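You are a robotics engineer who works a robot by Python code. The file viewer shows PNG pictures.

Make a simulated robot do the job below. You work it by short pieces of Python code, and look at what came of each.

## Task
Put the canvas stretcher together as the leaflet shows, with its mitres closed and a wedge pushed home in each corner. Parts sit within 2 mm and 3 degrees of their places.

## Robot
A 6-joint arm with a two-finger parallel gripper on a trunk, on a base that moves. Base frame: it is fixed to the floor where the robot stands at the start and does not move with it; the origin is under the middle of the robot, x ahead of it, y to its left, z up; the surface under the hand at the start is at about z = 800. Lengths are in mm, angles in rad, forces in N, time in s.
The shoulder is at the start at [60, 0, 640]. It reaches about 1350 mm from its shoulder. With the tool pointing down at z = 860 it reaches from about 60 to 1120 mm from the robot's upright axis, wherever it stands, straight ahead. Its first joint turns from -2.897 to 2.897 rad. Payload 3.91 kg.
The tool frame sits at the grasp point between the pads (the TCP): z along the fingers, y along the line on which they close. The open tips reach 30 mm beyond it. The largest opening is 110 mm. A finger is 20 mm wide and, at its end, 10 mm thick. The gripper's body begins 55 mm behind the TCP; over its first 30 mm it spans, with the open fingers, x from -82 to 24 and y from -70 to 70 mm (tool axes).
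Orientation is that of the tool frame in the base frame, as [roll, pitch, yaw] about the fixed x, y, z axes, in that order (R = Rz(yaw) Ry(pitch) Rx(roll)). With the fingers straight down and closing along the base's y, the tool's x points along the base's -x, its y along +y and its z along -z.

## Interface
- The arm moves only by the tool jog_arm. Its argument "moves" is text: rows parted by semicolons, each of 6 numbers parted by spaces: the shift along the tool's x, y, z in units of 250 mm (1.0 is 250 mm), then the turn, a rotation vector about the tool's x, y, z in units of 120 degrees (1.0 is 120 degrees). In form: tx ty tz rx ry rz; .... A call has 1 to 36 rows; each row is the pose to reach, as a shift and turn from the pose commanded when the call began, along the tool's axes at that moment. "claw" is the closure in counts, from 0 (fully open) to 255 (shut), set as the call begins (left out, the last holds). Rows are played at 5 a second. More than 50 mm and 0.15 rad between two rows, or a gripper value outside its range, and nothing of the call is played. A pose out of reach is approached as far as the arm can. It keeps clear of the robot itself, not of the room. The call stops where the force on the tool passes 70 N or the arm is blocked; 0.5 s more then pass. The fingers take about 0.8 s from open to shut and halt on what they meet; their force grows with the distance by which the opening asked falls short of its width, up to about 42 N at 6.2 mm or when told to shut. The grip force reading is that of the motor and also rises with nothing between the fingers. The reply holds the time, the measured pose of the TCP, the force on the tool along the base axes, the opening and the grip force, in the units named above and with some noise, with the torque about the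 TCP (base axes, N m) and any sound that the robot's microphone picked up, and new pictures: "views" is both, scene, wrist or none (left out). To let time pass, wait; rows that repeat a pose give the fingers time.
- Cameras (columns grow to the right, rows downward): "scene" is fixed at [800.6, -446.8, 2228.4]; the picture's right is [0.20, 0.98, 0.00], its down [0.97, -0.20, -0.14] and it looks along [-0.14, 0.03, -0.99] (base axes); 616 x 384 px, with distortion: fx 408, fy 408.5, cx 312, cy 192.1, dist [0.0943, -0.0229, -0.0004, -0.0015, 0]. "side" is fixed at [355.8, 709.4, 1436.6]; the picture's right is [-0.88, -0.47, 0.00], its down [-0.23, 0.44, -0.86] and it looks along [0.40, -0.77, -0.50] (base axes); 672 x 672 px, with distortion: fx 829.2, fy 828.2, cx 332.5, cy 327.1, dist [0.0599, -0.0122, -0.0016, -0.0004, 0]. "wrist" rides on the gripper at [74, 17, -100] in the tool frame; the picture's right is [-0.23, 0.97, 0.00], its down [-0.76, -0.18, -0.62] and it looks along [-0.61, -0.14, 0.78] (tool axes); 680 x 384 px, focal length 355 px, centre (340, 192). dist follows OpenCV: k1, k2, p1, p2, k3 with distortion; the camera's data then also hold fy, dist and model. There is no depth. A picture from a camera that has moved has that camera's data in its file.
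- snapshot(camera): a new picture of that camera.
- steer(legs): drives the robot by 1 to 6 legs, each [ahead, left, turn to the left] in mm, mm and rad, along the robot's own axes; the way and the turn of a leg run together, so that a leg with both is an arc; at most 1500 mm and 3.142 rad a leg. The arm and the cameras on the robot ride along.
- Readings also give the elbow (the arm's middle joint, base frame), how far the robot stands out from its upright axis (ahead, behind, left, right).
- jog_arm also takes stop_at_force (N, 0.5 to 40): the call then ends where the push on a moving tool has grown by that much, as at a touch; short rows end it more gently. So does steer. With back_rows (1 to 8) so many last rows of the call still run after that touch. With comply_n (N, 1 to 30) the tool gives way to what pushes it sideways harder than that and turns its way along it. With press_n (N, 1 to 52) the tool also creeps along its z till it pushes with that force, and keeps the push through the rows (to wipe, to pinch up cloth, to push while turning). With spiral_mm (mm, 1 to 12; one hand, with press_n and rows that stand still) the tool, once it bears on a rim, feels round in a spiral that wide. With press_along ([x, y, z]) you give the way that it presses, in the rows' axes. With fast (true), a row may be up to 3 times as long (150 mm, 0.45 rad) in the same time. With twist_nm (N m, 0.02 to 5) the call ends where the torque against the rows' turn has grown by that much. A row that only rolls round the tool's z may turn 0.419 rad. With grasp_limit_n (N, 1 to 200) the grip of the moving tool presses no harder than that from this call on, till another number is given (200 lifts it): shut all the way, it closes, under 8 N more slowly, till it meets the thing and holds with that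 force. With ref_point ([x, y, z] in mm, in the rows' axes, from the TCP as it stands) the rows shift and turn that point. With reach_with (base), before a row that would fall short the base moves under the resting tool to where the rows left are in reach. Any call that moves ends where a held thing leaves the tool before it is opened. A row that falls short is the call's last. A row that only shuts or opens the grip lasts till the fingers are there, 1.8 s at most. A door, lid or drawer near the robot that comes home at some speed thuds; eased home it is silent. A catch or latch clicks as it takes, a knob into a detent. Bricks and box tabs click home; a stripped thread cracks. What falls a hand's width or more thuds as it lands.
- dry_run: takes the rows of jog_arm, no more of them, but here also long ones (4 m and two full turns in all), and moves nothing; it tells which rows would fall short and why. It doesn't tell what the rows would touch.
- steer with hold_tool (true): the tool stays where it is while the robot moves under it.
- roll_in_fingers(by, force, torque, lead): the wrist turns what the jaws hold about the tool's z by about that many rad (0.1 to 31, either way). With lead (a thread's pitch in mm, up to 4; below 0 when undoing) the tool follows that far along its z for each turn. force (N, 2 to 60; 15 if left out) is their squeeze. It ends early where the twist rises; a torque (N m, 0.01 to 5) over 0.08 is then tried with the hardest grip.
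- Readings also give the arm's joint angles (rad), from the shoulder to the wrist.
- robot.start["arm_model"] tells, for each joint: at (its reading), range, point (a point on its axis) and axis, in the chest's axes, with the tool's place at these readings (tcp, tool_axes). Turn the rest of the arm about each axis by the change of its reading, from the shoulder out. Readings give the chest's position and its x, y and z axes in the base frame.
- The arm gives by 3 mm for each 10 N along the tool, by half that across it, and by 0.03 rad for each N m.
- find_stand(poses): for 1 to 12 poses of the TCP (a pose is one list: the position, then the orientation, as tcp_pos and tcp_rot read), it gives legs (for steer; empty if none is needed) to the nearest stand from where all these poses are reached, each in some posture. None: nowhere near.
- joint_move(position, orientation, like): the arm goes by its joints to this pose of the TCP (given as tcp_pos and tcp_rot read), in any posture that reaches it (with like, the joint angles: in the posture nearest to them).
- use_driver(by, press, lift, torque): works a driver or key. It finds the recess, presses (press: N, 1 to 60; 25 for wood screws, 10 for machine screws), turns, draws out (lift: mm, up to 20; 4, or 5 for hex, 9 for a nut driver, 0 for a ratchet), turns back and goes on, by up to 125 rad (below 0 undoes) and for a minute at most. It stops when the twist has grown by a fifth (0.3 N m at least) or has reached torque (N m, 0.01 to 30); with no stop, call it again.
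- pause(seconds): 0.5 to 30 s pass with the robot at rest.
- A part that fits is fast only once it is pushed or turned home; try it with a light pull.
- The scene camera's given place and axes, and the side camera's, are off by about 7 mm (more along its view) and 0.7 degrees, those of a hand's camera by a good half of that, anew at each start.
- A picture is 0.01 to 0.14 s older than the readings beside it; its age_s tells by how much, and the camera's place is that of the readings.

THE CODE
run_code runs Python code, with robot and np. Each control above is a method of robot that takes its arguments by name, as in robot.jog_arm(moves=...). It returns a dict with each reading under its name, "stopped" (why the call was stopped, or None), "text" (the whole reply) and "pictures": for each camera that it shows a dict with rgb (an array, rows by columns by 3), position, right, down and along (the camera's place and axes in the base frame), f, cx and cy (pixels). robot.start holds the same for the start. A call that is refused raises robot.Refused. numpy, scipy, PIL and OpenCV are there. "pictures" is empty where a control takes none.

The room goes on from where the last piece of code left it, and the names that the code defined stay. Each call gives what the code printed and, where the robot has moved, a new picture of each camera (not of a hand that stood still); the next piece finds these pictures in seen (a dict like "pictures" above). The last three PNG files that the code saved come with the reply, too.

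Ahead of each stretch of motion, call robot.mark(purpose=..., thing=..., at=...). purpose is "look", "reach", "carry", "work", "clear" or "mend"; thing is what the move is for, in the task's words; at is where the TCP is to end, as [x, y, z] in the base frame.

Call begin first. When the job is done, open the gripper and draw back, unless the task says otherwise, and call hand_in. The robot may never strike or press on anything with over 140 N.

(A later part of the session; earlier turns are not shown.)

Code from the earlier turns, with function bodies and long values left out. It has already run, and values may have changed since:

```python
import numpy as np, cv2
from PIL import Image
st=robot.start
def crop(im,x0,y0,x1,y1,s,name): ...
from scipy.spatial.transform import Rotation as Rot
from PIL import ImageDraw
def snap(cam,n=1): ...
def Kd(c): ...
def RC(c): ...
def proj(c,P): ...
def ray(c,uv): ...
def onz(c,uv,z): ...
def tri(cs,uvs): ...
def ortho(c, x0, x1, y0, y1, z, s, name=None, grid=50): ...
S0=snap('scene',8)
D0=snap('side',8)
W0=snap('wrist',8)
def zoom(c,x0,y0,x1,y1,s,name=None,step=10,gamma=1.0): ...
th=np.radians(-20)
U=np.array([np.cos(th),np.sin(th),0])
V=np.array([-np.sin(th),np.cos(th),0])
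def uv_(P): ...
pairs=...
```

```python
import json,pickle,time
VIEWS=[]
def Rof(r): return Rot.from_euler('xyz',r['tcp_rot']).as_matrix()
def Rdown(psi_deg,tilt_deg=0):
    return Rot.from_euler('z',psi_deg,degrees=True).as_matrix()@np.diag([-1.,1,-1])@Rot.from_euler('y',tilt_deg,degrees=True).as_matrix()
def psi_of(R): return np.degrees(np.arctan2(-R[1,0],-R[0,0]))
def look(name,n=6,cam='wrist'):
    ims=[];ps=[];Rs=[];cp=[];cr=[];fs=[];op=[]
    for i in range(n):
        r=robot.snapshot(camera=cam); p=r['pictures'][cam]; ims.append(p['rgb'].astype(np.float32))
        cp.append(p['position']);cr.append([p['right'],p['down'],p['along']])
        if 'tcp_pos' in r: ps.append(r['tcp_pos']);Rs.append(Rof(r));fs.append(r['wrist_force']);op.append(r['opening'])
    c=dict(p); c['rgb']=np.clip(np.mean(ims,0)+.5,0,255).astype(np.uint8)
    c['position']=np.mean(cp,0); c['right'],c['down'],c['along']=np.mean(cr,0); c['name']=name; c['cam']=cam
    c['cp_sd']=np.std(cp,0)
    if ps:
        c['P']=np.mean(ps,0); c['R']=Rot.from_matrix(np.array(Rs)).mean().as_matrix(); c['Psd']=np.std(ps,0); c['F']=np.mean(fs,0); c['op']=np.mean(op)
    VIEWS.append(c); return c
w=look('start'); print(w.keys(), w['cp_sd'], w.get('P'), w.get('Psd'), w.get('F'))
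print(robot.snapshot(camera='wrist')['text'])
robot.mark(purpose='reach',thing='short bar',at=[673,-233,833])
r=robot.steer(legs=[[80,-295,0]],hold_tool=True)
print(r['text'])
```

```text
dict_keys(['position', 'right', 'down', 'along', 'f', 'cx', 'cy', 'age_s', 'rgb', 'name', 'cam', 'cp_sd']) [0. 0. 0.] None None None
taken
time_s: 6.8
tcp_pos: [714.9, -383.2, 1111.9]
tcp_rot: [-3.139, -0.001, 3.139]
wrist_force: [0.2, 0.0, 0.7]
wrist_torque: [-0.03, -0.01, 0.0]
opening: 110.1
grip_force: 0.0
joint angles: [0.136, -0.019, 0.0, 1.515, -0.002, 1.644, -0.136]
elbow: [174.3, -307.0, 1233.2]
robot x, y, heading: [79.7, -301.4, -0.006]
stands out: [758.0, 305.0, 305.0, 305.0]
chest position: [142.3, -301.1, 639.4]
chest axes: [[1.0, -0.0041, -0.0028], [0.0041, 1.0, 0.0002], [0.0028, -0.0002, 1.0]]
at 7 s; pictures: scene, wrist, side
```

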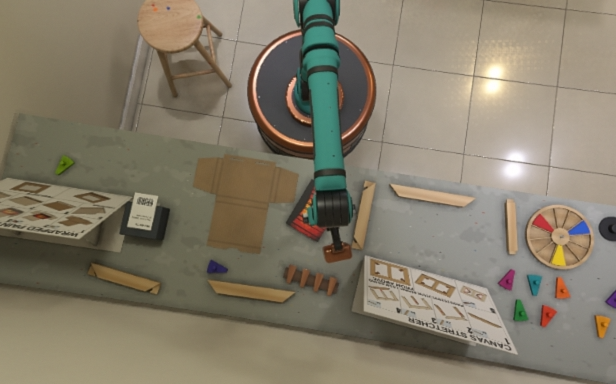

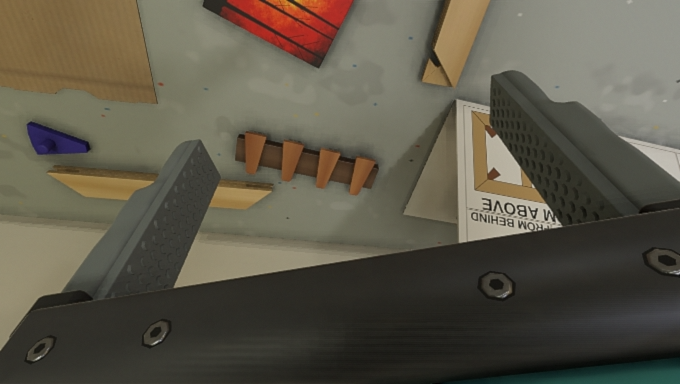

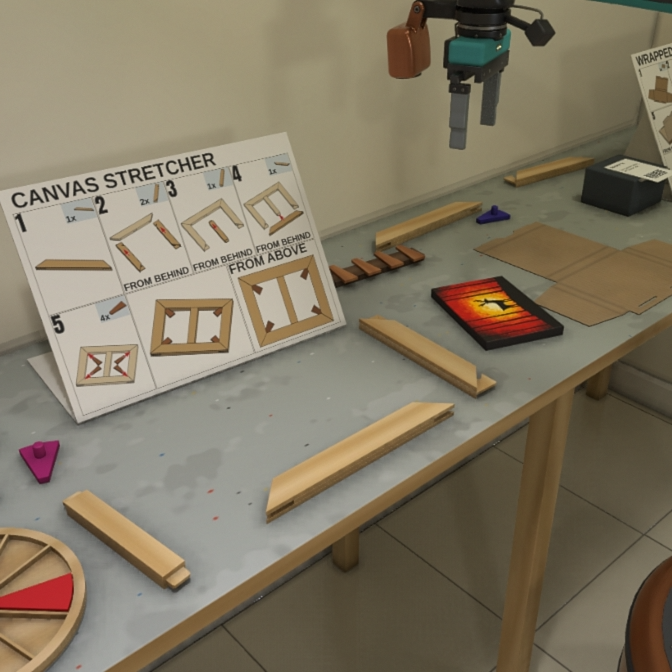

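```python
LAST=r
LOG=[]
def cur(): return np.array(LAST['tcp_pos'],float),Rof(LAST)
def rows_from(poses,base=None):
    P0,R0=base or cur(); out=[]
    for P,R in poses:
        t=R0.T@(np.asarray(P,float)-P0)/250; rv=Rot.from_matrix(R0.T@R).as_rotvec()/np.radians(120)
        out.append(' '.join('%.5f'%x for x in np.r_[t,rv]))
    return '; '.join(out)
from scipy.interpolate import PchipInterpolator,CubicSpline
def path(wps,step=40,rstep=0.13,ease=True,base=None,nmin=2):
    # wps: list of (P,psi[,tilt]); smooth path through them. psi is unwrapped from the present one
    P0,R0=base or cur()
    ps0=psi_of(R0); 
    global PSI
    ps0+=360*np.round((PSI-ps0)/360)
    tl0=np.degrees(Rot.from_matrix(Rdown(ps0).T@R0).as_rotvec()[1])
    K=np.array([np.r_[P0,ps0,tl0]]+[np.r_[w[0],w[1],(w[2] if len(w)>2 else 0)] for w in wps])
    def cost(D): return np.maximum(np.linalg.norm(D[:,:3],axis=1)/step,np.radians(np.linalg.norm(D[:,3:],axis=1))/rstep)
    s=np.r_[0,np.cumsum(np.maximum(cost(np.diff(K,axis=0)),1e-6))]
    f=PchipInterpolator(s,K); Q=f(np.linspace(0,s[-1],600))
    c=np.r_[0,np.cumsum(cost(np.diff(Q,axis=0))+1e-9)]
    n=max(nmin,int(np.ceil(c[-1]))+(1 if ease else 0))
    w=np.ones(n)
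    if ease and n>2: w[0]=w[-1]=0.5
    t=np.cumsum(w)/w.sum()*c[-1]
    Qs=np.array([np.interp(t,c,Q[:,i]) for i in range(5)]).T
    return [(q[:3],Rdown(q[3],q[4])) for q in Qs],K[-1,3]
PSI=0.
def show(r):
    R=Rof(r); P=np.array(r['tcp_pos'])
    print('t',r['time_s'],'P',P,'uv',uv_(P)[:2],'psi %.2f'%psi_of(R),'zaxis',np.round(R[:,2],4).tolist(),'F',r['wrist_force'],'T',r['wrist_torque'],'op',r['opening'],'gf',r['grip_force'],'stop',r['stopped'])
    for l in r['text'].split('\n'):
        if not any(l.startswith(k) for k in ['time_s','tcp_','wrist_','opening','grip_force','joint angles','elbow','robot x','stands out','chest']): print('   >',l)
def jog(poses,base=None,quiet=False,**kw):
    global LAST
    LAST=robot.jog_arm(moves=rows_from(poses,base),**kw); LOG.append(LAST)
    if not quiet: show(LAST)
    return LAST
def go(wps,step=40,rstep=0.13,hold=0,ease=True,nmin=2,**kw):
    global PSI
    poses,ps=path(wps,step,rstep,ease,nmin=nmin); poses+= [poses[-1]]*hold
    r=jog(poses,**kw); PSI=ps; return r
def claw(mm): return int(round(255*(1-mm/110.)))
def look(name,n=6,cam='wrist'):
    c=snap(cam,n); c.pop('rgbf'); c['name']=name; c['cam']=cam; c['P'],c['R']=cur(); c['op']=LAST['opening']; VIEWS.append(c); return c
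VIEWS.clear()
W0['name']='start';W0['cam']='wrist';W0['P']=np.array(st['tcp_pos']);W0['R']=Rof(st);W0['op']=110;VIEWS.append(W0)
w1=look('after_steer')
for c in VIEWS: print(c['R'].T@(c['position']-c['P']), np.round(RC(c)@c['R'],4).tolist())
ps,_=path([([700,-310,1070],78),([678,-240,985],156)])
print(len(ps)); print(robot.dry_run(moves=rows_from(ps))['text'])
go([([702,-310,1065],78)])
w2=look('turn78')
```

```text
[  74.9   17.2 -100.3] [[-0.2254, 0.9743, -0.0024], [-0.7615, -0.1777, -0.6233], [-0.6077, -0.1387, 0.782]]
[  73.8   18.1 -101.4] [[-0.2287, 0.9735, -0.0011], [-0.7621, -0.1798, -0.622], [-0.6057, -0.1414, 0.783]]
22
every row is in reach
t 10.1 P [ 702.4 -310.2 1065.9] uv [766.1 -51.3] psi 77.90 zaxis [-0.0057, 0.0002, -1.0] F [0.3, -0.3, 0.6] T [0.0, -0.02, 0.01] op 110.1 gf 0.1 stop None
   > joints allow a turn about the tool's z of: [4.363, -1.571]
at 10 s; pictures: scene, wrist, side
```

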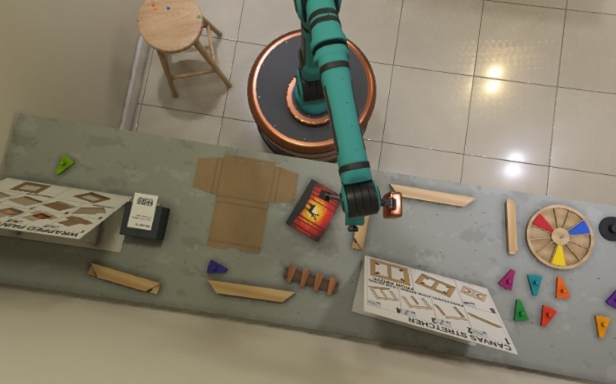

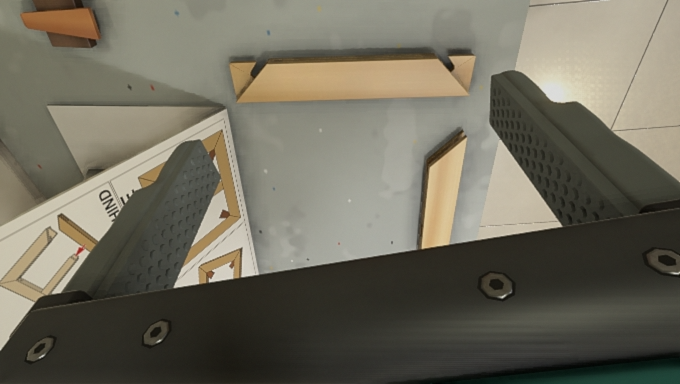

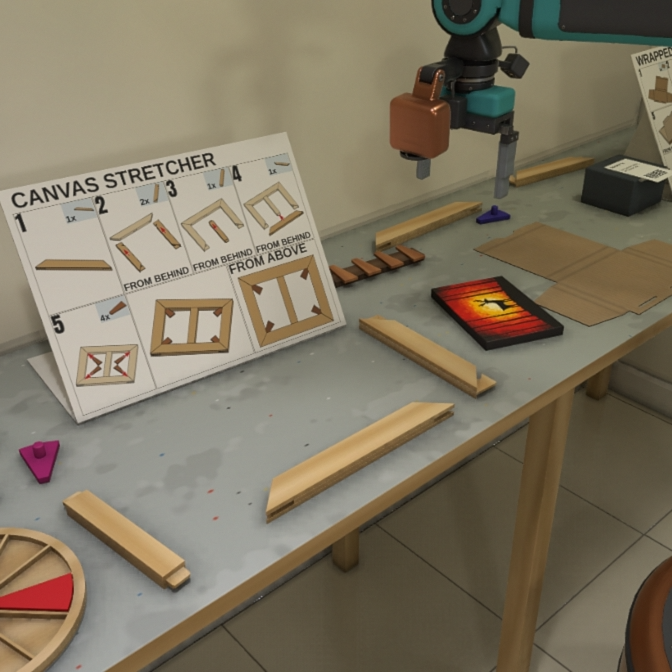

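```python
go([([690,-243,950],156)],claw=claw(64))
w3=look('aboveS1')
for c in VIEWS: print(c['R'].T@(c['position']-c['P']), np.round(RC(c)@c['R'],4).tolist())
zoom(w2,200,20,520,260,5,'a.png',20)
zoom(w3,0,0,680,384,2.5,'b.png',20)
```

```text
t 13.1 P [ 688.8 -241.4  952.1] uv [729.8   8.7] psi 156.05 zaxis [0.0016, -0.0014, -1.0] F [-0.5, 0.5, -0.1] T [-0.01, -0.05, 0.02] op 63.3 gf 0.1 stop None
   > joints allow a turn about the tool's z of: [5.585, -0.349]
[  74.9   17.2 -100.3] [[-0.2254, 0.9743, -0.0024], [-0.7615, -0.1777, -0.6233], [-0.6077, -0.1387, 0.782]]
[  73.8   18.1 -101.4] [[-0.2287, 0.9735, -0.0011], [-0.7621, -0.1798, -0.622], [-0.6057, -0.1414, 0.783]]
[  71.8   19.8 -101.1] [[-0.2289, 0.9734, 0.0007], [-0.7617, -0.1787, -0.6228], [-0.6061, -0.1431, 0.7824]]
[ 74.4  18.2 -99.5] [[-0.2265, 0.974, 0.0012], [-0.762, -0.1764, -0.6231], [-0.6067, -0.142, 0.7821]]
at 13 s; pictures: scene, wrist, side, a.png, b.png
```

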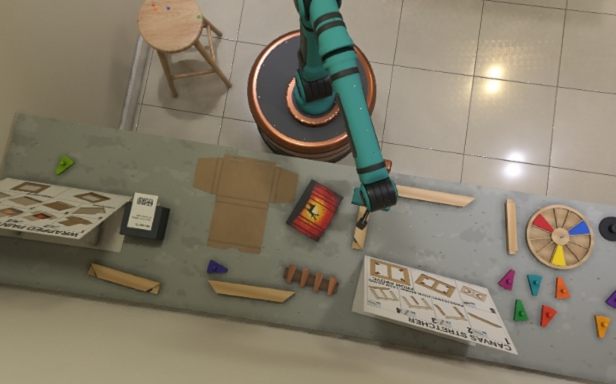

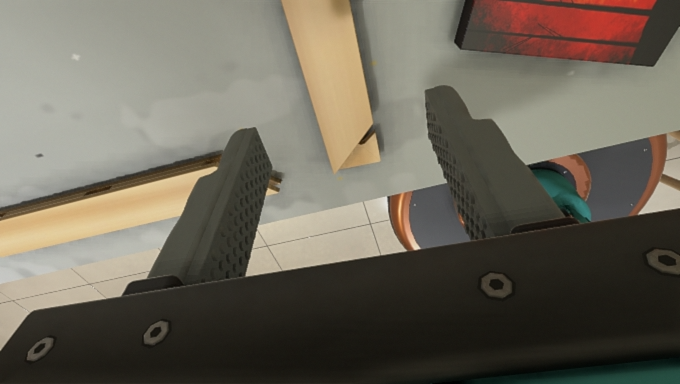

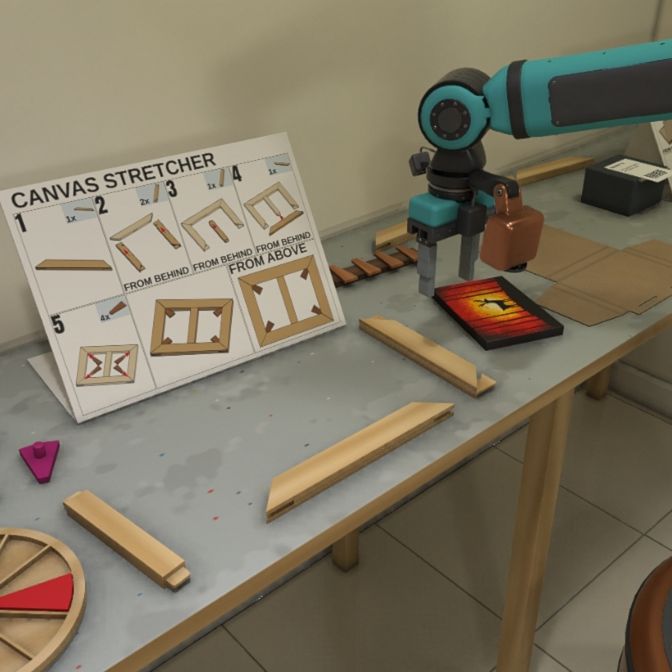

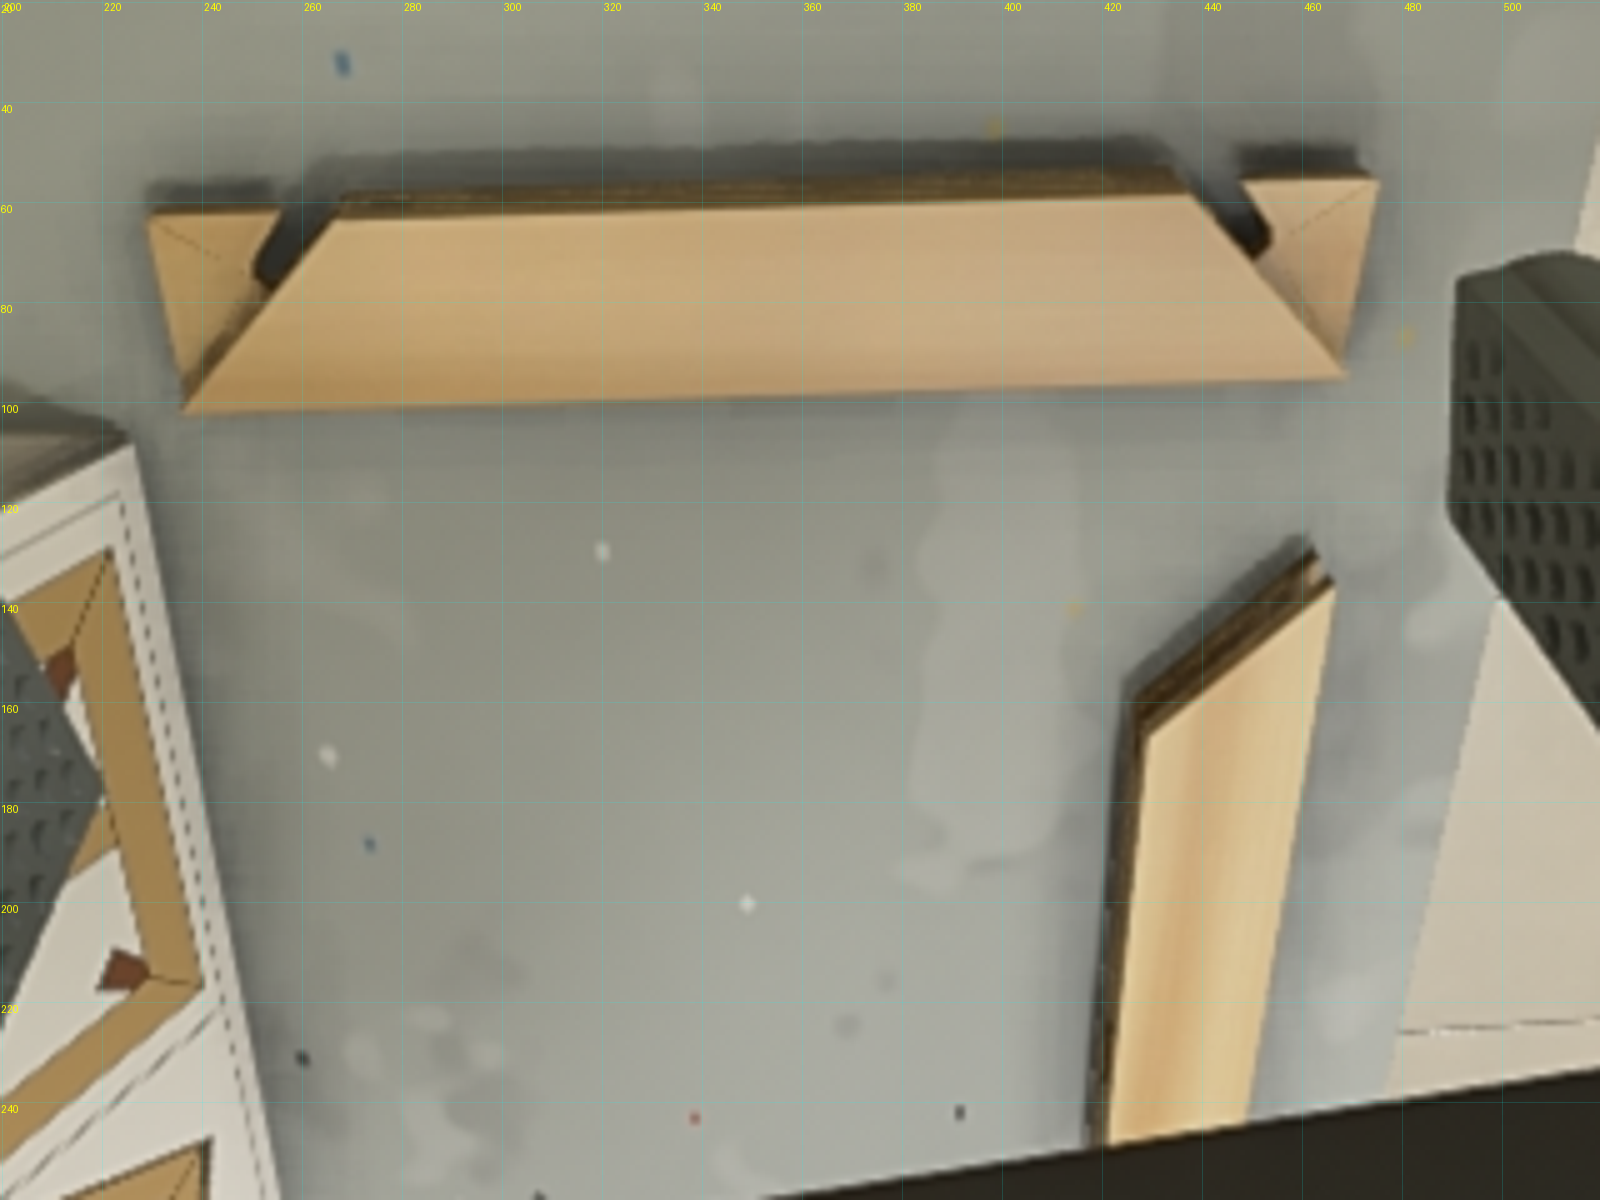

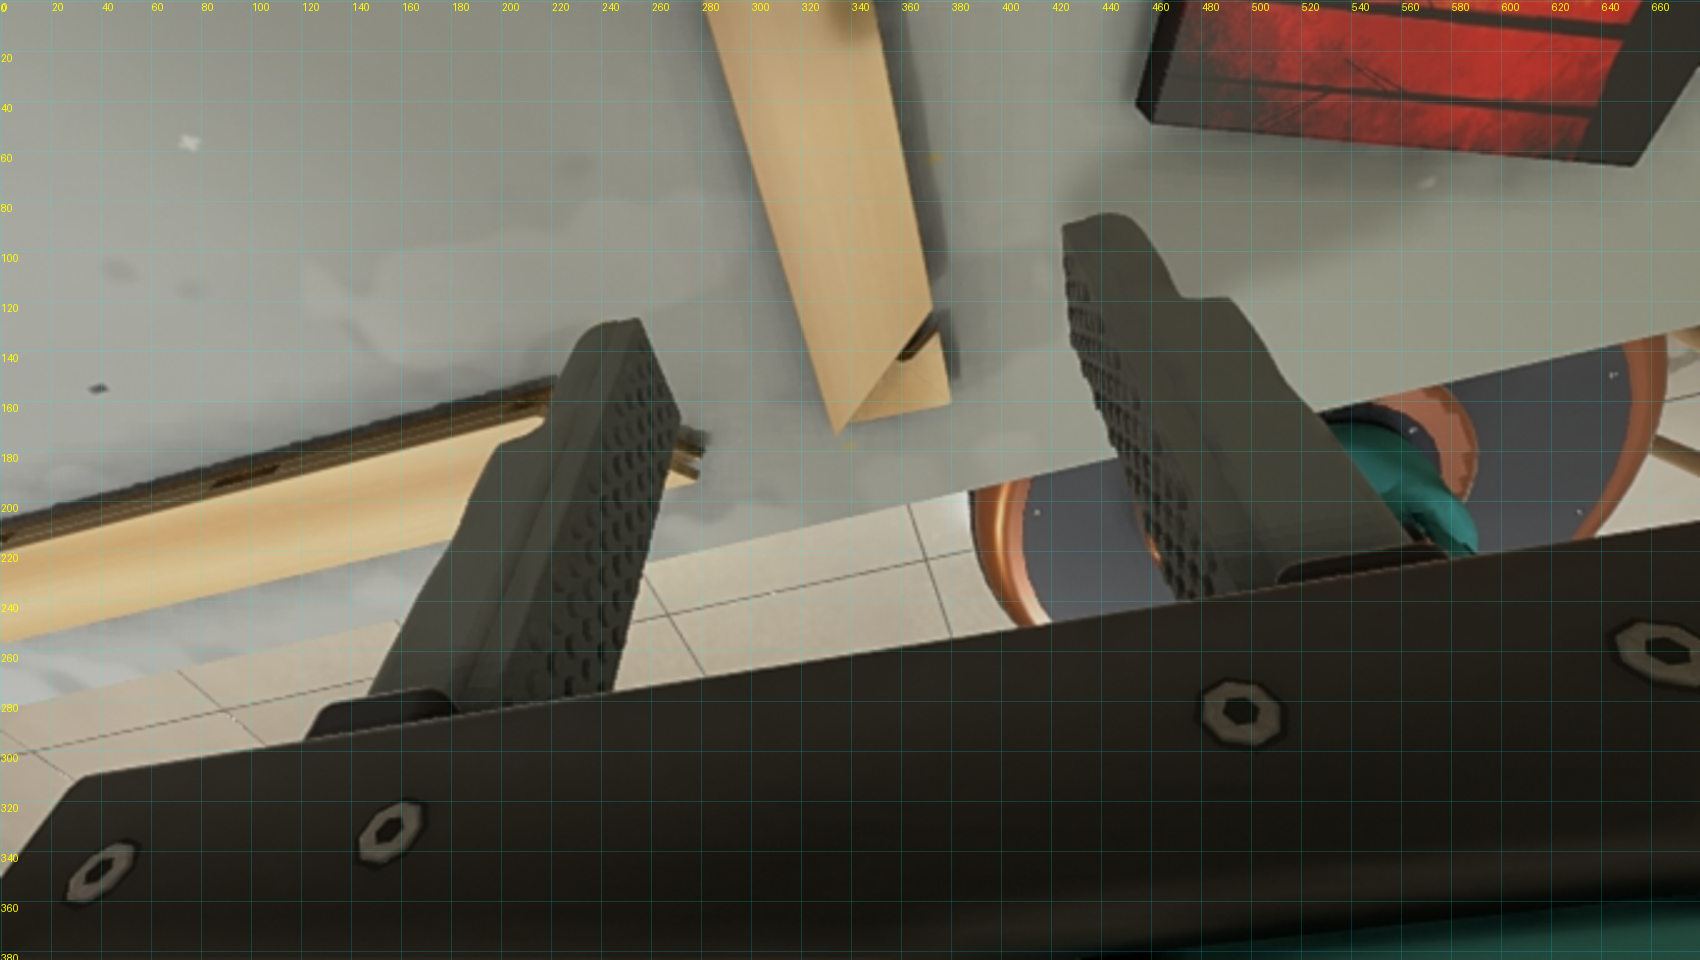

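```python
CT=np.array([74.0,17.3,-100.3])
CR=np.mean([RC(c)@c['R'] for c in VIEWS],0); u_,_,vt=np.linalg.svd(CR); CR=u_@vt
print(np.round(CR,4).tolist())
def toolpose(c):
    R=RC(c).T@CR; return c['position']-R@CT,R
for c in VIEWS:
    P,R=toolpose(c); print(c['name'],P,'%.2f'%psi_of(R),np.round(R[:,2],4).tolist(),c['P']-P)
def specks(c,ks=11,thr=14,amax=120):
    im=c['rgb']; bg=cv2.medianBlur(im,ks).astype(np.float32); d=np.linalg.norm(cv2.GaussianBlur(im.astype(np.float32),(0,0),0.6)-bg,axis=2)
    n,lab,stt,cen=cv2.connectedComponentsWithStats((d>thr).astype(np.uint8))
    out=[]
    g=bg
    for i in range(1,n):
        x,y,w,h,a=stt[i]
        if a<2 or a>amax or max(w,h)>ks+2 or x<4 or y<4 or x+w>im.shape[1]-4 or y+h>im.shape[0]-4: continue
        pb=g[y-3:y+h+3,x-3:x+w+3].reshape(-1,3); m=pb.mean(0)
        if pb.std(0).max()>7 or m.mean()<70 or m[0]-m[1]>4 or m[1]-m[2]>28: continue
        dd=d[y-1:y+h+1,x-1:x+w+1]; ww=np.clip(dd-0.35*dd.max(),0,None)
        yy,xx=np.mgrid[y-1:y+h+1,x-1:x+w+1]
        out.append([(ww*xx).sum()/ww.sum(),(ww*yy).sum()/ww.sum(),dd.max()])
    return np.array(out).reshape(-1,3)
D1=snap('side',10);S1v=snap('scene',10)
for c in VIEWS+[D0]:
    s=specks(c,ks=15 if c is w3 else 11); P=onz(c,s[:,:2],799); ok=(P@U>595)&(P@U<1150)
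    c['sp']=s[ok]; print(c.get('name'),len(s[ok])); print(np.c_[P[ok,:2],s[ok]][np.argsort(P[ok,1])])
```

```text
[[-0.2274, 0.9738, -0.0004], [-0.7618, -0.1781, -0.6228], [-0.6065, -0.1413, 0.7824]]
start [ 714.7 -374.2 1112.4] 0.03 [0.0001, -0.0008, -1.0] [ 0.8 -0.3 -0. ]
after_steer [ 714.9 -382.4 1112.9] -0.23 [-0.0019, -0.0017, -1.0] [-0.  -0.8 -1. ]
turn78 [ 700.7 -307.7 1066.7] 77.81 [-0.0047, -0.0003, -1.0] [ 1.7 -2.5 -0.8]
aboveS1 [ 688.8 -242.3  951.4] 156.10 [0.0022, 0.0001, -1.0] [0.  0.9 0.7]
start 20
[[ 770.2 -706.    96.2  115.7   38.6]
 [ 763.3 -695.3  100.1  109.    45.7]
 [ 750.  -612.1  153.9   84.4   62.3]
 [ 768.  -562.3  198.9   89.4   39.8]
 [ 992.7 -534.4  281.4  218.4   47.7]
 [ 923.4 -522.8  273.5  183.2   29.1]
 [ 937.5 -505.1  288.1  188.4   36.7]
 [ 826.6 -467.3  288.9  116.2   19.7]
 [ 785.4 -465.3  279.7   85.4   18.4]
 [ 830.8 -440.7  309.8  114.8   24.9]
 [ 782.  -381.4  347.2   66.7   47.2]
 [ 834.7 -366.3  368.1  105.3   44.5]
 [ 928.8 -331.6  404.6  161.4   45.2]
 [ 766.6 -314.5  403.    39.5   52.4]
 [1104.4 -304.1  433.1  243.2   24.8]
 [ 769.6 -198.6  511.6   16.6   46.4]
 [ 863.3 -148.9  549.3   88.6   45.3]
 [ 912.8  -16.8  656.5  102.8   47.8]
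 [ 950.5  -16.1  648.1  129.1   26.8]
 [ 889.    -9.   670.    83.3   96.1]]
after_steer 22
[[ 770.  -706.8  102.7  115.3   37.4]
 [ 892.5 -698.4  160.3  188.    15.8]
 [ 763.  -696.1  106.6  108.5   40.5]
 [ 881.3 -684.9  164.5  180.4   14.2]
 [ 749.9 -612.7  160.6   83.8   62.3]
 [ 857.7 -588.5  218.6  154.    34.7]
 [ 767.8 -563.   205.5   88.6   37.3]
 [ 992.1 -534.7  287.1  217.6   52.7]
 [ 923.2 -523.2  279.5  182.4   29.8]
 [ 937.1 -505.6  293.9  187.5   35.6]
 [ 826.4 -467.9  295.3  115.2   19.4]
 [ 785.3 -465.9  286.3   84.3   16.7]
 [ 830.6 -441.3  316.3  113.7   22.9]
 [ 781.9 -381.9  354.1   65.3   47.6]
 [ 834.6 -366.7  374.8  103.9   44.5]
 [ 928.6 -332.3  410.8  160.2   52.2]
 [ 907.1 -321.4  417.2  145.6   29.6]
 [ 766.5 -315.1  410.3   37.7   49.2]
 [ 769.5 -199.1  519.5   14.2   49.1]
 [ 863.2 -149.7  556.6   86.6   43. ]
 [ 912.7  -17.7  664.5  100.5   45. ]
 [ 950.2  -17.2  655.6  126.9   26. ]]
turn78 60
[[ 838.9 -373.6  176.4   12.7   54.7]
 [ 934.  -338.8  129.2   86.8   86.3]
 [ 912.5 -327.9  152.    87.4   59.7]
 [ 770.2 -321.9  268.    32.2   59.7]
 [ 715.8 -319.5  318.7    8.2   28.5]
 [ 918.4 -242.6  199.4  151.    14.5]
 [ 918.9 -234.5  203.4  156.2   26.5]
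 [ 937.5 -233.4  191.9  162.4   22.9]
 [ 955.  -226.9  184.4  171.2   16.8]
 [ 937.  -224.1  197.1  167.8   24.7]
 [ 929.  -223.3  202.7  166.    19.5]
 [ 921.4 -221.9  208.3  164.7   24.3]
 [ 960.1 -220.1  184.8  176.6   22.6]
 [ 923.7 -214.6  210.5  169.7   22.1]
 [ 979.3 -213.7  176.5  185.3   15.9]
 [ 959.3 -211.6  189.7  181.2   25. ]
 [ 948.9 -211.1  196.4  178.7   23.3]
 [ 940.4 -210.2  202.1  176.9   24.2]
 [ 932.3 -209.7  207.5  174.9   26.2]
 [ 986.3 -206.2  176.2  191.3   16.6]
 [ 773.4 -205.2  320.1  129.8   48.4]
 [1009.9 -197.7  166.9  201.6   16.2]
 [ 997.2 -197.3  174.4  198.7   18.3]
 [ 952.1 -197.   201.5  187.4   22.9]
 [ 985.1 -196.9  181.7  195.9   26.6]
 [ 962.1 -196.8  195.5  190.1   22.6]
 [ 973.6 -196.7  188.6  193.1   29.4]
 [ 943.9 -196.1  207.   185.7   31.3]
 [ 862.5 -183.8  265.2  170.6   52. ]
 [ 966.4 -181.4  200.5  199.3   24.7]
 [ 976.6 -181.2  194.5  201.9   25.8]
 [ 988.9 -180.4  187.7  205.3   28.2]
 [1001.8 -179.8  180.6  208.7   30.3]
 [1016.  -179.2  172.9  212.3   24.7]
 [1030.5 -179.   164.8  215.8   15.9]
 [ 593.9 -176.8  480.8   87.1   20.1]
 [ 992.6 -164.1  193.5  214.2   30.1]
 [1005.6 -162.9  186.7  217.8   31. ]
 [1020.1 -161.3  179.3  221.8   29.6]
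 [1037.5 -158.5  171.1  226.9   30.8]
 [ 868.1 -155.   273.5  188.4   39.2]
 [1008.7 -146.5  192.6  226.1   28.3]
 [ 679.  -143.6  414.4  141.1   15.7]
 [1024.1 -143.5  185.6  230.8   31. ]
 [1039.5 -141.3  178.3  235.    27. ]
 [1058.7 -137.5  169.9  240.6   32.6]
 [1044.9 -121.8  184.4  244.4   32.2]
 [1061.5 -118.9  177.   249.    28.9]
 [ 787.   -93.9  349.   200.2   51.1]
 [1087.4  -93.1  175.4  263.9   35. ]
 [ 884.   -92.9  287.2  223.3   15. ]
 [ 724.3  -78.2  396.9  192.7   15.4]
 [ 878.6  -74.4  297.   230.6   15.4]
 [ 901.8  -44.5  293.5  248.1   15.3]
 [ 780.   -40.   369.1  224.8   19. ]
 [ 835.8  -24.6  338.5  243.2   49.3]
 [ 918.7  -21.2  291.5  260.5   38.9]
 [ 956.7  -21.2  270.8  267.3   18.6]
 [ 894.6  -13.5  307.4  259.    77.9]
 [ 763.4    7.4  391.5  242.1   83.1]]
aboveS1 7
[[ 576.8 -365.5  571.2   72.5   27.1]
 [ 602.1 -176.1  339.5  178.1   23.4]
 [ 796.9  -92.2   75.5   56.6   53.8]
 [ 773.2   11.2   39.1  155.1  122.8]
 [ 676.6  106.4   88.5  261.    14.3]
 [ 716.   168.5   23.5  264.6   14.9]
 [ 712.1  181.9   21.6  271.2   17. ]]
None 34
[[  740.4 -1322.4   582.1   145.7    19.8]
 [  755.9 -1282.5   571.5   149.5    18. ]
 [  765.   -697.1   488.6   237.3    18.1]
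 [  770.   -565.6   461.6   263.9    17. ]
 [  991.5  -534.9   341.8   246.     25. ]
 [  836.   -369.7   380.7   302.4    16.1]
 [  561.7  -264.3   529.1   378.4    27.2]
 [  772.   -204.    372.5   361.1    24.3]
 [  859.3  -181.8   311.6   353.3    31.6]
 [  865.   -153.6   298.5   361.6    21.2]
 [  593.8  -140.2   476.8   419.4    15.3]
 [  598.1  -117.    467.4   428.2    15.5]
 [  606.1  -103.4   457.6   432.1    16.2]
 [  881.9   -93.9   266.4   379.     14.9]
 [  785.3   -93.7   328.    397.8    33.6]
 [  882.8   -81.9   261.2   383.2    15.3]
 [  778.3   -39.9   313.1   420.6    15.7]
 [  901.3   -29.7   228.5   399.     14.8]
 [  833.1   -24.5   270.3   415.1    44.7]
 [  914.1   -20.9   216.7   399.8    31.5]
 [  951.5   -20.7   193.6   392.4    15.2]
 [  890.8   -13.2   228.1   407.5    71.7]
 [  912.     -6.2   211.7   405.9    14.6]
 [  761.8     7.1   306.3   444.6    74.6]
 [ 1204.5    34.9    22.5   364.9    21.7]
 [  763.4    99.7   265.5   489.     15.8]
 [  907.6   104.7   161.4   454.4    53.1]
 [  787.9   118.8   238.2   492.3    67.3]
 [  766.5   128.5   249.5   503.4    62.5]
 [  817.6   131.6   210.1   490.8    82.6]
 [ 1076.4   143.2    32.9   432.3    27.2]
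 [  787.3   165.2   215.1   517.9    88.1]
 [  958.4   254.7    36.9   518.5    39.4]
 [  792.    287.    139.3   594.1    48.5]]
at 13 s; pictures: none, as the robot has not moved
```

```python
def mosaic(ims,name,cols=2):
    w=max(i.width for i in ims);h=max(i.height for i in ims); rws=(len(ims)+cols-1)//cols
    M=Image.new('RGB',(w*cols,h*rws))
    for k,i in enumerate(ims): M.paste(i,((k%cols)*w,(k//cols)*h))
    M.save(name)
def markpts(I,pts,x0,y0,s,col=(255,0,0,255),r=3):
    d=ImageDraw.Draw(I,'RGBA')
    for p in np.reshape(pts,(-1,2)):
        X=(p[0]-x0+.5)*s;Y=(p[1]-y0+.5)*s; d.ellipse([X-r,Y-r,X+r,Y+r],outline=col)
    return I
ims=[]
for c,boxes in [(W0,[(165,125),(470,60)]),(w3,[(220,112),(405,72)])]:
    P,R=toolpose(c); op=c['op']
    pts=proj(c,np.array([P+R@np.array([sx*10,sy*op/2,30]) for sx in(1,-1) for sy in (1,-1)])); print(pts)
    for x0,y0 in boxes: ims.append(markpts(zoom(c,x0,y0,x0+80,y0+75,8,None,10,0.7),pts,x0,y0,8))
mosaic(ims,'a.png')
```

```text
[[474.1  89.6]
 [208.7 146.2]
 [474.  134.6]
 [228.3 182.7]]
[[412.8 102.6]
 [260.3 135.1]
 [417.6 145.7]
 [276.5 173.3]]
at 13 s; pictures: a.png
```

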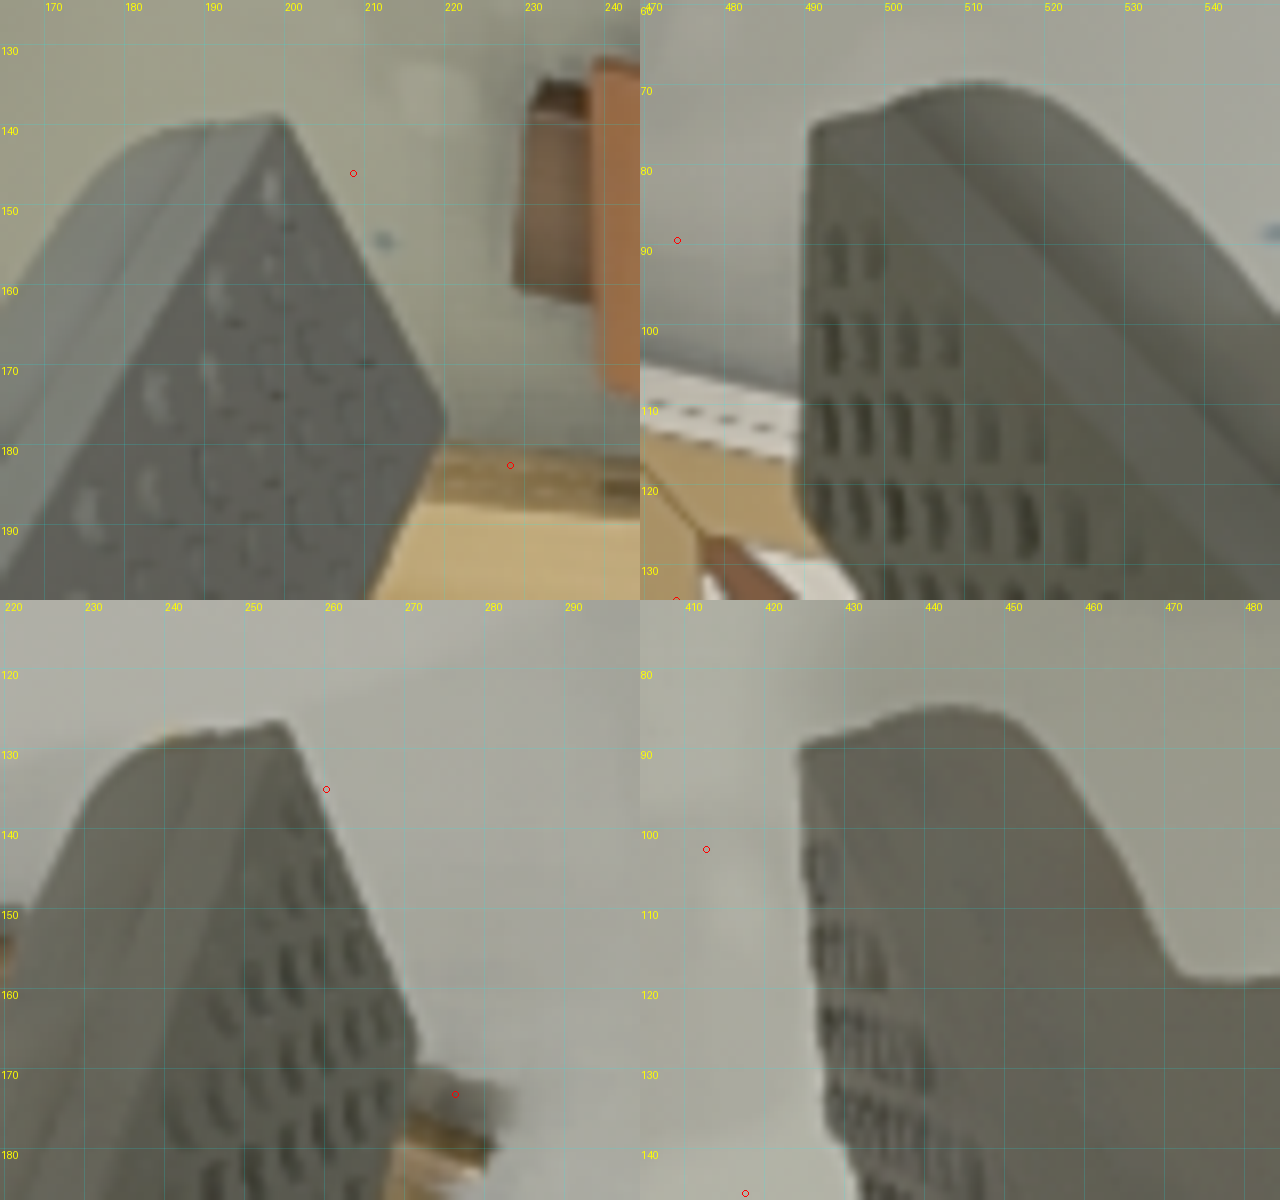

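```python
from scipy.optimize import least_squares
from scipy.sparse import lil_matrix
CAL={'wrist':np.zeros(6),'side':np.zeros(6),'scene':np.zeros(6),'zt':799.,'f':0.,'tilt':np.zeros(2),'tip':np.array([10,0.,30])}
def cal(c,C=None,dv=None):
    C=C or CAL; k=c.get('cam'); x=C[k]; R=RC(c); o=dict(c)
    o['position']=c['position']+R.T@x[:3]; R2=Rot.from_rotvec(x[3:]/1000).as_matrix()@R
    if dv is None: dv=c.get('dv')
    if dv is not None:
        o['position']=o['position']+dv[:3]; R2=R2@Rot.from_rotvec(dv[3:]/1000).as_matrix().T
    o['right'],o['down'],o['along']=R2
    if k=='wrist': o['f']=c['f']+C['f']
    return o
D0['cam']='side';D0['name']='side0';D1['cam']='side';S0['cam']='scene';S0['name']='scene0';S1v['cam']='scene'
TIPS=[(W0,110.05,[(199.7,138.6),(220.8,177.0),(490.7,75.0),(488.8,122.5)]),(w3,63.3,[(255,126.2),(272.3,167.3),(424.3,89.7),(427.5,136.5)])]
def onleaf(P):
    u=P@U;v=P@V
    return (v>25)&(v<600)&(u>893+(v-35)*0.106-4)
def cluster(views,rad):
    obs=[]
    for i,c in enumerate(views):
        s=c['sp']; 
        if len(s)==0: continue
        P=onz(cal(c),s[:,:2],CAL['zt'])
        for p,q in zip(P,s):
            if not onleaf(p) and q[2]>c.get('thr',17): obs.append((i,p,q[:2],q[2]))
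    obs.sort(key=lambda o:-o[3]); cl=[]
    for o in obs:
        best=None
        for g in cl:
            d=np.linalg.norm(np.mean([x[1] for x in g],0)-o[1])
            if d<rad and all(x[0]!=o[0] for x in g) and (best is None or d<best[0]): best=(d,g)
        if best: best[1].append(o)
        else: cl.append([o])
    return [g for g in cl if len(g)>1]
def BA(views,rad=6,sv=(0.25,0.4),sf=0.3,verbose=True):
    cl=cluster(views,rad); wi=[i for i,c in enumerate(views) if c['cam']=='wrist']
    def unpack(x):
        C={'wrist':x[:6],'side':x[6:12],'scene':x[12:18],'zt':x[18],'f':x[19],'tilt':x[20:22],'tip':x[22:25]}
        dv={i:x[25+6*k:31+6*k] for k,i in enumerate(wi)}
        xy=x[25+6*len(wi):].reshape(-1,2)
        return C,dv,np.c_[xy,C['zt']+(xy-[750,-100])@C['tilt']/1000]
    ob={i:[(j,o[2]) for j,g in enumerate(cl) for o in g if o[0]==i] for i in range(len(views))}
    def res(x,split=False):
        C,dv,Pp=unpack(x); out=[]
        for i,c in enumerate(views):
            if not ob[i]: out.append(np.zeros(0)); continue
            cc=cal(c,C,dv.get(i,np.zeros(6)))
            out.append(((proj(cc,Pp[[j for j,_ in ob[i]]])-np.array([q for _,q in ob[i]]))/0.25).ravel())
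        for c,op,px in TIPS:
            P,R=toolpose(c); a,g,l=C['tip']
            T=np.array([P+R@np.array([sx*a,sy*(op/2+g),l]) for sy in(-1,1) for sx in (1,-1)])
            out.append(((proj(cal(c,C,np.zeros(6)),T)-np.array(px))/0.4).ravel())
        out.append(np.r_[C['wrist']/[5,5,10,8,8,8],C['side']/[7,7,14,12,12,12],C['scene']/[7,7,14,12,12,12],C['f']/sf,C['tilt']/0.3,(C['tip']-[10,0,30])/[0.5,0.5,0.4]])
        out.append(np.concatenate([dv[i]/np.repeat(sv,3) for i in wi]))
        return out if split else np.concatenate(out)
    x0=np.r_[CAL['wrist'],CAL['side'],CAL['scene'],CAL['zt'],CAL['f'],CAL['tilt'],CAL['tip'],np.zeros(6*len(wi)),np.array([np.mean([o[1][:2] for o in g],0) for g in cl]).ravel()]
    s=least_squares(res,x0,loss='soft_l1',f_scale=2,max_nfev=40)
    C,dv,Pp=unpack(s.x); CAL.update(C); CAL['specks']=Pp
    for i in wi: views[i]['dv']=dv[i]
    if verbose:
        sd=np.sqrt(np.diag(np.linalg.pinv(s.jac.T@s.jac)))
        for k in ['wrist','side','scene','zt','f','tilt','tip']: print(k,np.round(C[k],2))
        print('sd',np.round(sd[:25],2))
        o=res(s.x,True)
        for i,c in enumerate(views): print(c.get('name'),len(ob[i]),'rms px %.2f'%(0.25*np.sqrt(np.mean(o[i]**2)) if len(o[i]) else 0),np.round(dv[i],2) if i in dv else '')
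        for k in range(len(TIPS)): print('tips',np.round(o[len(views)+k]*0.4,1))
    return cl
s=specks(S0,ks=7,thr=8); P=onz(S0,s[:,:2],799); S0['sp']=s[(P@U>600)&(P@U<1150)]; S0['thr']=9
for c in VIEWS: c.pop('dv',None)
cl=BA(VIEWS+[D0],rad=13,verbose=False)
cl=BA(VIEWS+[D0,S0],rad=5,verbose=False)
cl=BA(VIEWS+[D0,S0],rad=4)
```

```text
wrist [-1.8  2.3 10.5 -1.2 -4.8 -2.6]
side [-0.2  5.   7.2 -2.8  3.1 -5.2]
scene [ 3.5 -1.5 -8.1  2.1  1.  -1.9]
zt 797.38
f -0.12
tilt [-0.  0.]
tip [ 9.7  0.8 30. ]
sd [0.2 0.3 0.7 1.1 1.2 1.1 2.2 2.3 4.3 1.5 1.8 1.8 5.5 6.2 4.2 4.3 3.7 1.9 1.4 0.3 0.3 0.3 0.1 0.2 0.4]
start 18 rms px 0.06 [-0.1 -0.   0.  -0.1  0.1 -0.1]
after_steer 18 rms px 0.05 [-0.   0.4  0.1  0.4 -0.1  0.2]
turn78 14 rms px 0.10 [ 0.5 -0.7 -0.  -0.3 -0.4 -0.2]
aboveS1 3 rms px 0.09 [-0.3  0.1 -0.   0.   0.2  0.1]
side0 14 rms px 0.05 
scene0 13 rms px 0.09 
tips [-0.1  0.  -0.   0.3 -0.2 -0.1  0.1  0.9]
tips [ 0.2  0.3  0.1 -0.3 -0.4 -0.2  0.5 -0.8]
at 13 s; pictures: none, as the robot has not moved
```

```python
from scipy.ndimage import map_coordinates,gaussian_filter1d
def edge_pts(c,A,B,n=30,w=4,trim=0.08,minc=8,pol=None):
    # image points of the strongest edge near the projection of A-B
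    t=np.linspace(trim,1-trim,n); P=A+(B-A)*t[:,None]; q=proj(c,P); q2=proj(c,P+(B-A)*1e-3)
    d=q2-q; d/=np.linalg.norm(d,axis=1,keepdims=True)+1e-12; nr=np.c_[-d[:,1],d[:,0]]
    s=np.arange(-w-1,w+1.01,0.25); im=c['rgb'].astype(np.float32); H,W=im.shape[:2]; out=[]
    for k in range(n):
        if not(3<q[k,0]<W-4 and 3<q[k,1]<H-4): continue
        pr=np.zeros((len(s),3))
        for a in (-1,0,1):
            xy=q[k]+s[:,None]*nr[k]+a*d[k]
            pr+=np.stack([map_coordinates(im[...,ch],[xy[:,1],xy[:,0]],order=1,mode='nearest') for ch in range(3)],1)/3
        g=np.linalg.norm(gaussian_filter1d(pr,2,axis=0,order=1),axis=1)*4
        g[:4]=0;g[-4:]=0; j=g.argmax()
        if g[j]<minc or j<=4 or j>=len(s)-5: continue
        o=0.5*(g[j-1]-g[j+1])/(g[j-1]-2*g[j]+g[j+1]); e=q[k]+(s[j]+o*0.25)*nr[k]
        # one side must be wood
        a,b=pr[max(j-8,0)],pr[min(j+8,len(s)-1)]
        wood=lambda p:(p[0]-p[2])/(p[0]+1)>0.27 and p[0]>p[1]*1.06
        grip=lambda p:p.max()<112 and (p[0]-p[2])/(p[0]+1)<0.27 and p[0]<p[1]*1.05
        if not(wood(a) or wood(b)): continue
        if c['cam']=='wrist' and handmask(c)[int(round(e[1])),int(round(e[0]))]: continue
        out.append((t[k],e))
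    return out
def handmask(c):
    if 'hm' in c: return c['hm']
    P,R=toolpose(c); m=np.zeros(c['rgb'].shape[:2],np.uint8); op=c['op']/2+0.8
    c0=dict(c); 
    if 'dv' in c: P=P+c['dv'][:3]
    for sy in (-1,1):
        pts=[[sx*10.5,sy*(op+t),z] for sx in(-1,1) for t,z in[(0,30),(10,30),(16,5),(0,-45),(17,-45)]]
        q=proj(c,np.array(pts)@R.T*1+P-(c['position']-c['raw']+ (c['dv'][:3] if 'dv' in c else 0))*0+0) if False else proj(c,np.array(pts)@c['tR'].T+c['tP'])
        cv2.fillConvexPoly(m,cv2.convexHull(q.astype(np.int32)),1)
    cv2.fillConvexPoly(m,np.array([[0,312],[680,205],[680,384],[0,384]]),1)
    c['hm']=cv2.dilate(m,np.ones((5,5),np.uint8)); return c['hm']
def CC(c):
    o=cal(c)
    if c['cam']=='wrist':
        P,R=toolpose(c); dv=c.get('dv',np.zeros(6)); o['tP']=P+dv[:3]; o['tR']=Rot.from_rotvec(dv[3:]/1000).as_matrix()@R
    return o
def handmask(c):
    if 'hm' in c: return c['hm']
    m=np.zeros(c['rgb'].shape[:2],np.uint8); op=c['op']/2+0.6
    for sy in (-1,1):
        pts=[[sx*10.2,sy*(op+t),z] for sx in(-1,1) for t,z in[(0,30),(10,30),(15,5),(0,-45),(17,-45)]]
        q=proj(c,np.array(pts)@c['tR'].T+c['tP'])
        cv2.fillConvexPoly(m,cv2.convexHull(q.astype(np.int32)),1)
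    cv2.fillConvexPoly(m,np.array([[0,312],[680,205],[680,384],[0,384]]),1)
    c['hm']=cv2.dilate(m,np.ones((5,5),np.uint8)); return c['hm']
def fit(model,p0,views,free,ws=(6,3,2),n=24,prior=None,verbose=True,sel=None):
    p=dict(p0); cs=[CC(c) for c in views]
    for w in ws:
        E=model(p); ob=[]
        for vi,c in enumerate(cs):
            for ei,(A,B) in enumerate(E):
                if sel and not sel(vi,ei): continue
                e=edge_pts(c,A,B,n,w)
                if len(e)>=3: ob.append((vi,ei,np.array([x[0] for x in e]),np.array([x[1] for x in e])))
        def res(x,split=False):
            q=dict(p); q.update(zip(free,x)); E=model(q); out=[]
            for vi,ei,t,e in ob:
                A,B=E[ei]; P=A+(B-A)*t[:,None]; a=proj(cs[vi],P); d=proj(cs[vi],P+(B-A)*1e-3)-a; d/=np.linalg.norm(d,axis=1,keepdims=True)
                out.append((e-a)[:,0]*-d[:,1]+(e-a)[:,1]*d[:,0])
            if split: return out
            if prior: out.append(np.array([(q[k]-m)/s*0.3 for k,(m,s) in prior.items()]))
            return np.concatenate(out)
        s=least_squares(res,[p[k] for k in free],loss='cauchy',f_scale=0.4*max(1,w/2))
        p.update(zip(free,s.x))
    if verbose:
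        print({k:round(float(v),2) for k,v in p.items()})
        print('  ',[(vi,ei,len(t),round(float(np.median(r)),2)) for (vi,ei,t,e),r in zip(ob,res(s.x,True))])
    return p
def frame2(p):
    a=np.radians(p['a']); return np.array([p['x'],p['y'],p['z']]),np.array([np.cos(a),np.sin(a),0]),np.array([-np.sin(a),np.cos(a),0])
def bar(p):
    # origin: middle of the outer top edge; e1 points inward, e2 along
    O,e1,e2=frame2(p); L,W=p['L'],p['W']
    c=[O-e2*L/2,O+e2*L/2,O+e2*(L/2-W)+e1*W,O-e2*(L/2-W)+e1*W]
    return [(c[i],c[(i+1)%4]) for i in range(4)]
def overlay(c,edges,box,s,name=None,gamma=1):
    c=CC(c); x0,y0,x1,y1=box; I=zoom(c,x0,y0,x1,y1,s,None,0,gamma); d=ImageDraw.Draw(I,'RGBA')
    for A,B in edges:
        q=(proj(c,A+(B-A)*np.linspace(0,1,12)[:,None])-[x0-.5,y0-.5])*s; d.line([tuple(x) for x in q],fill=(0,0,255,170))
    if name: I.save(name)
    return I
print(onz(CC(w2),[(236,102.5),(469,95),(438,58.3),(266,63.8)],815))
print(onz(CC(w3),[(334,174),(372.5,123)],815))
pS1=dict(x=716,y=-233,a=-114,z=815,L=236,W=38)
c4=onz(CC(w2),[(236,102.5),(469,95)],815); pS1['x'],pS1['y']=c4.mean(0)[:2]
pS1=fit(bar,pS1,[W0,w2,w3],['x','y','a','z','L','W'])
pA=dict(x=681,y=2,a=-21.3,z=pS1['z'],L=299,W=pS1['W'])
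pA=fit(bar,pA,[w2,w3,D0],['x','y','a','z','L','W'])
mosaic([overlay(w2,bar(pS1)+bar(pA),(200,20,520,260),3),overlay(w3,bar(pS1)+bar(pA),(0,0,420,280),2.3),overlay(D0,bar(pS1)+bar(pA),(240,300,520,540),3)],'a.png')
```

```text
[[ 834.3 -275.1  815. ]
 [ 614.7 -179.2  815. ]
 [ 633.4 -229.   815. ]
 [ 784.9 -295.4  815. ]]
[[ 614.7 -180.1  815. ]
 [ 633.6 -229.4  815. ]]
code11:63: RuntimeWarning: invalid value encountered in divide
  A,B=E[ei]; P=A+(B-A)*t[:,None]; a=proj(cs[vi],P); d=proj(cs[vi],P+(B-A)*1e-3)-a; d/=np.linalg.norm(d,axis=1,keepdims=True)
{'x': 724.54, 'y': -228.09, 'a': -113.64, 'z': 816.35, 'L': 239.58, 'W': 37.93}
   [(0, 0, 9, -0.02), (0, 1, 24, -0.08), (0, 2, 6, -0.0), (1, 0, 24, -0.0), (1, 1, 24, 0.11), (1, 2, 24, 0.13), (1, 3, 24, -0.1), (2, 0, 13, 0.01), (2, 2, 11, -0.2), (2, 3, 24, 0.24)]
{'x': 682.07, 'y': 7.88, 'a': -21.16, 'z': 815.41, 'L': 301.37, 'W': 38.45}
   [(0, 0, 13, 0.06), (0, 2, 14, -0.0), (0, 3, 24, 0.04), (1, 0, 16, 0.05), (1, 2, 23, -0.02), (2, 0, 24, -0.07), (2, 1, 24, -0.01), (2, 2, 24, 0.01), (2, 3, 23, -0.12)]
at 13 s; pictures: a.png
```

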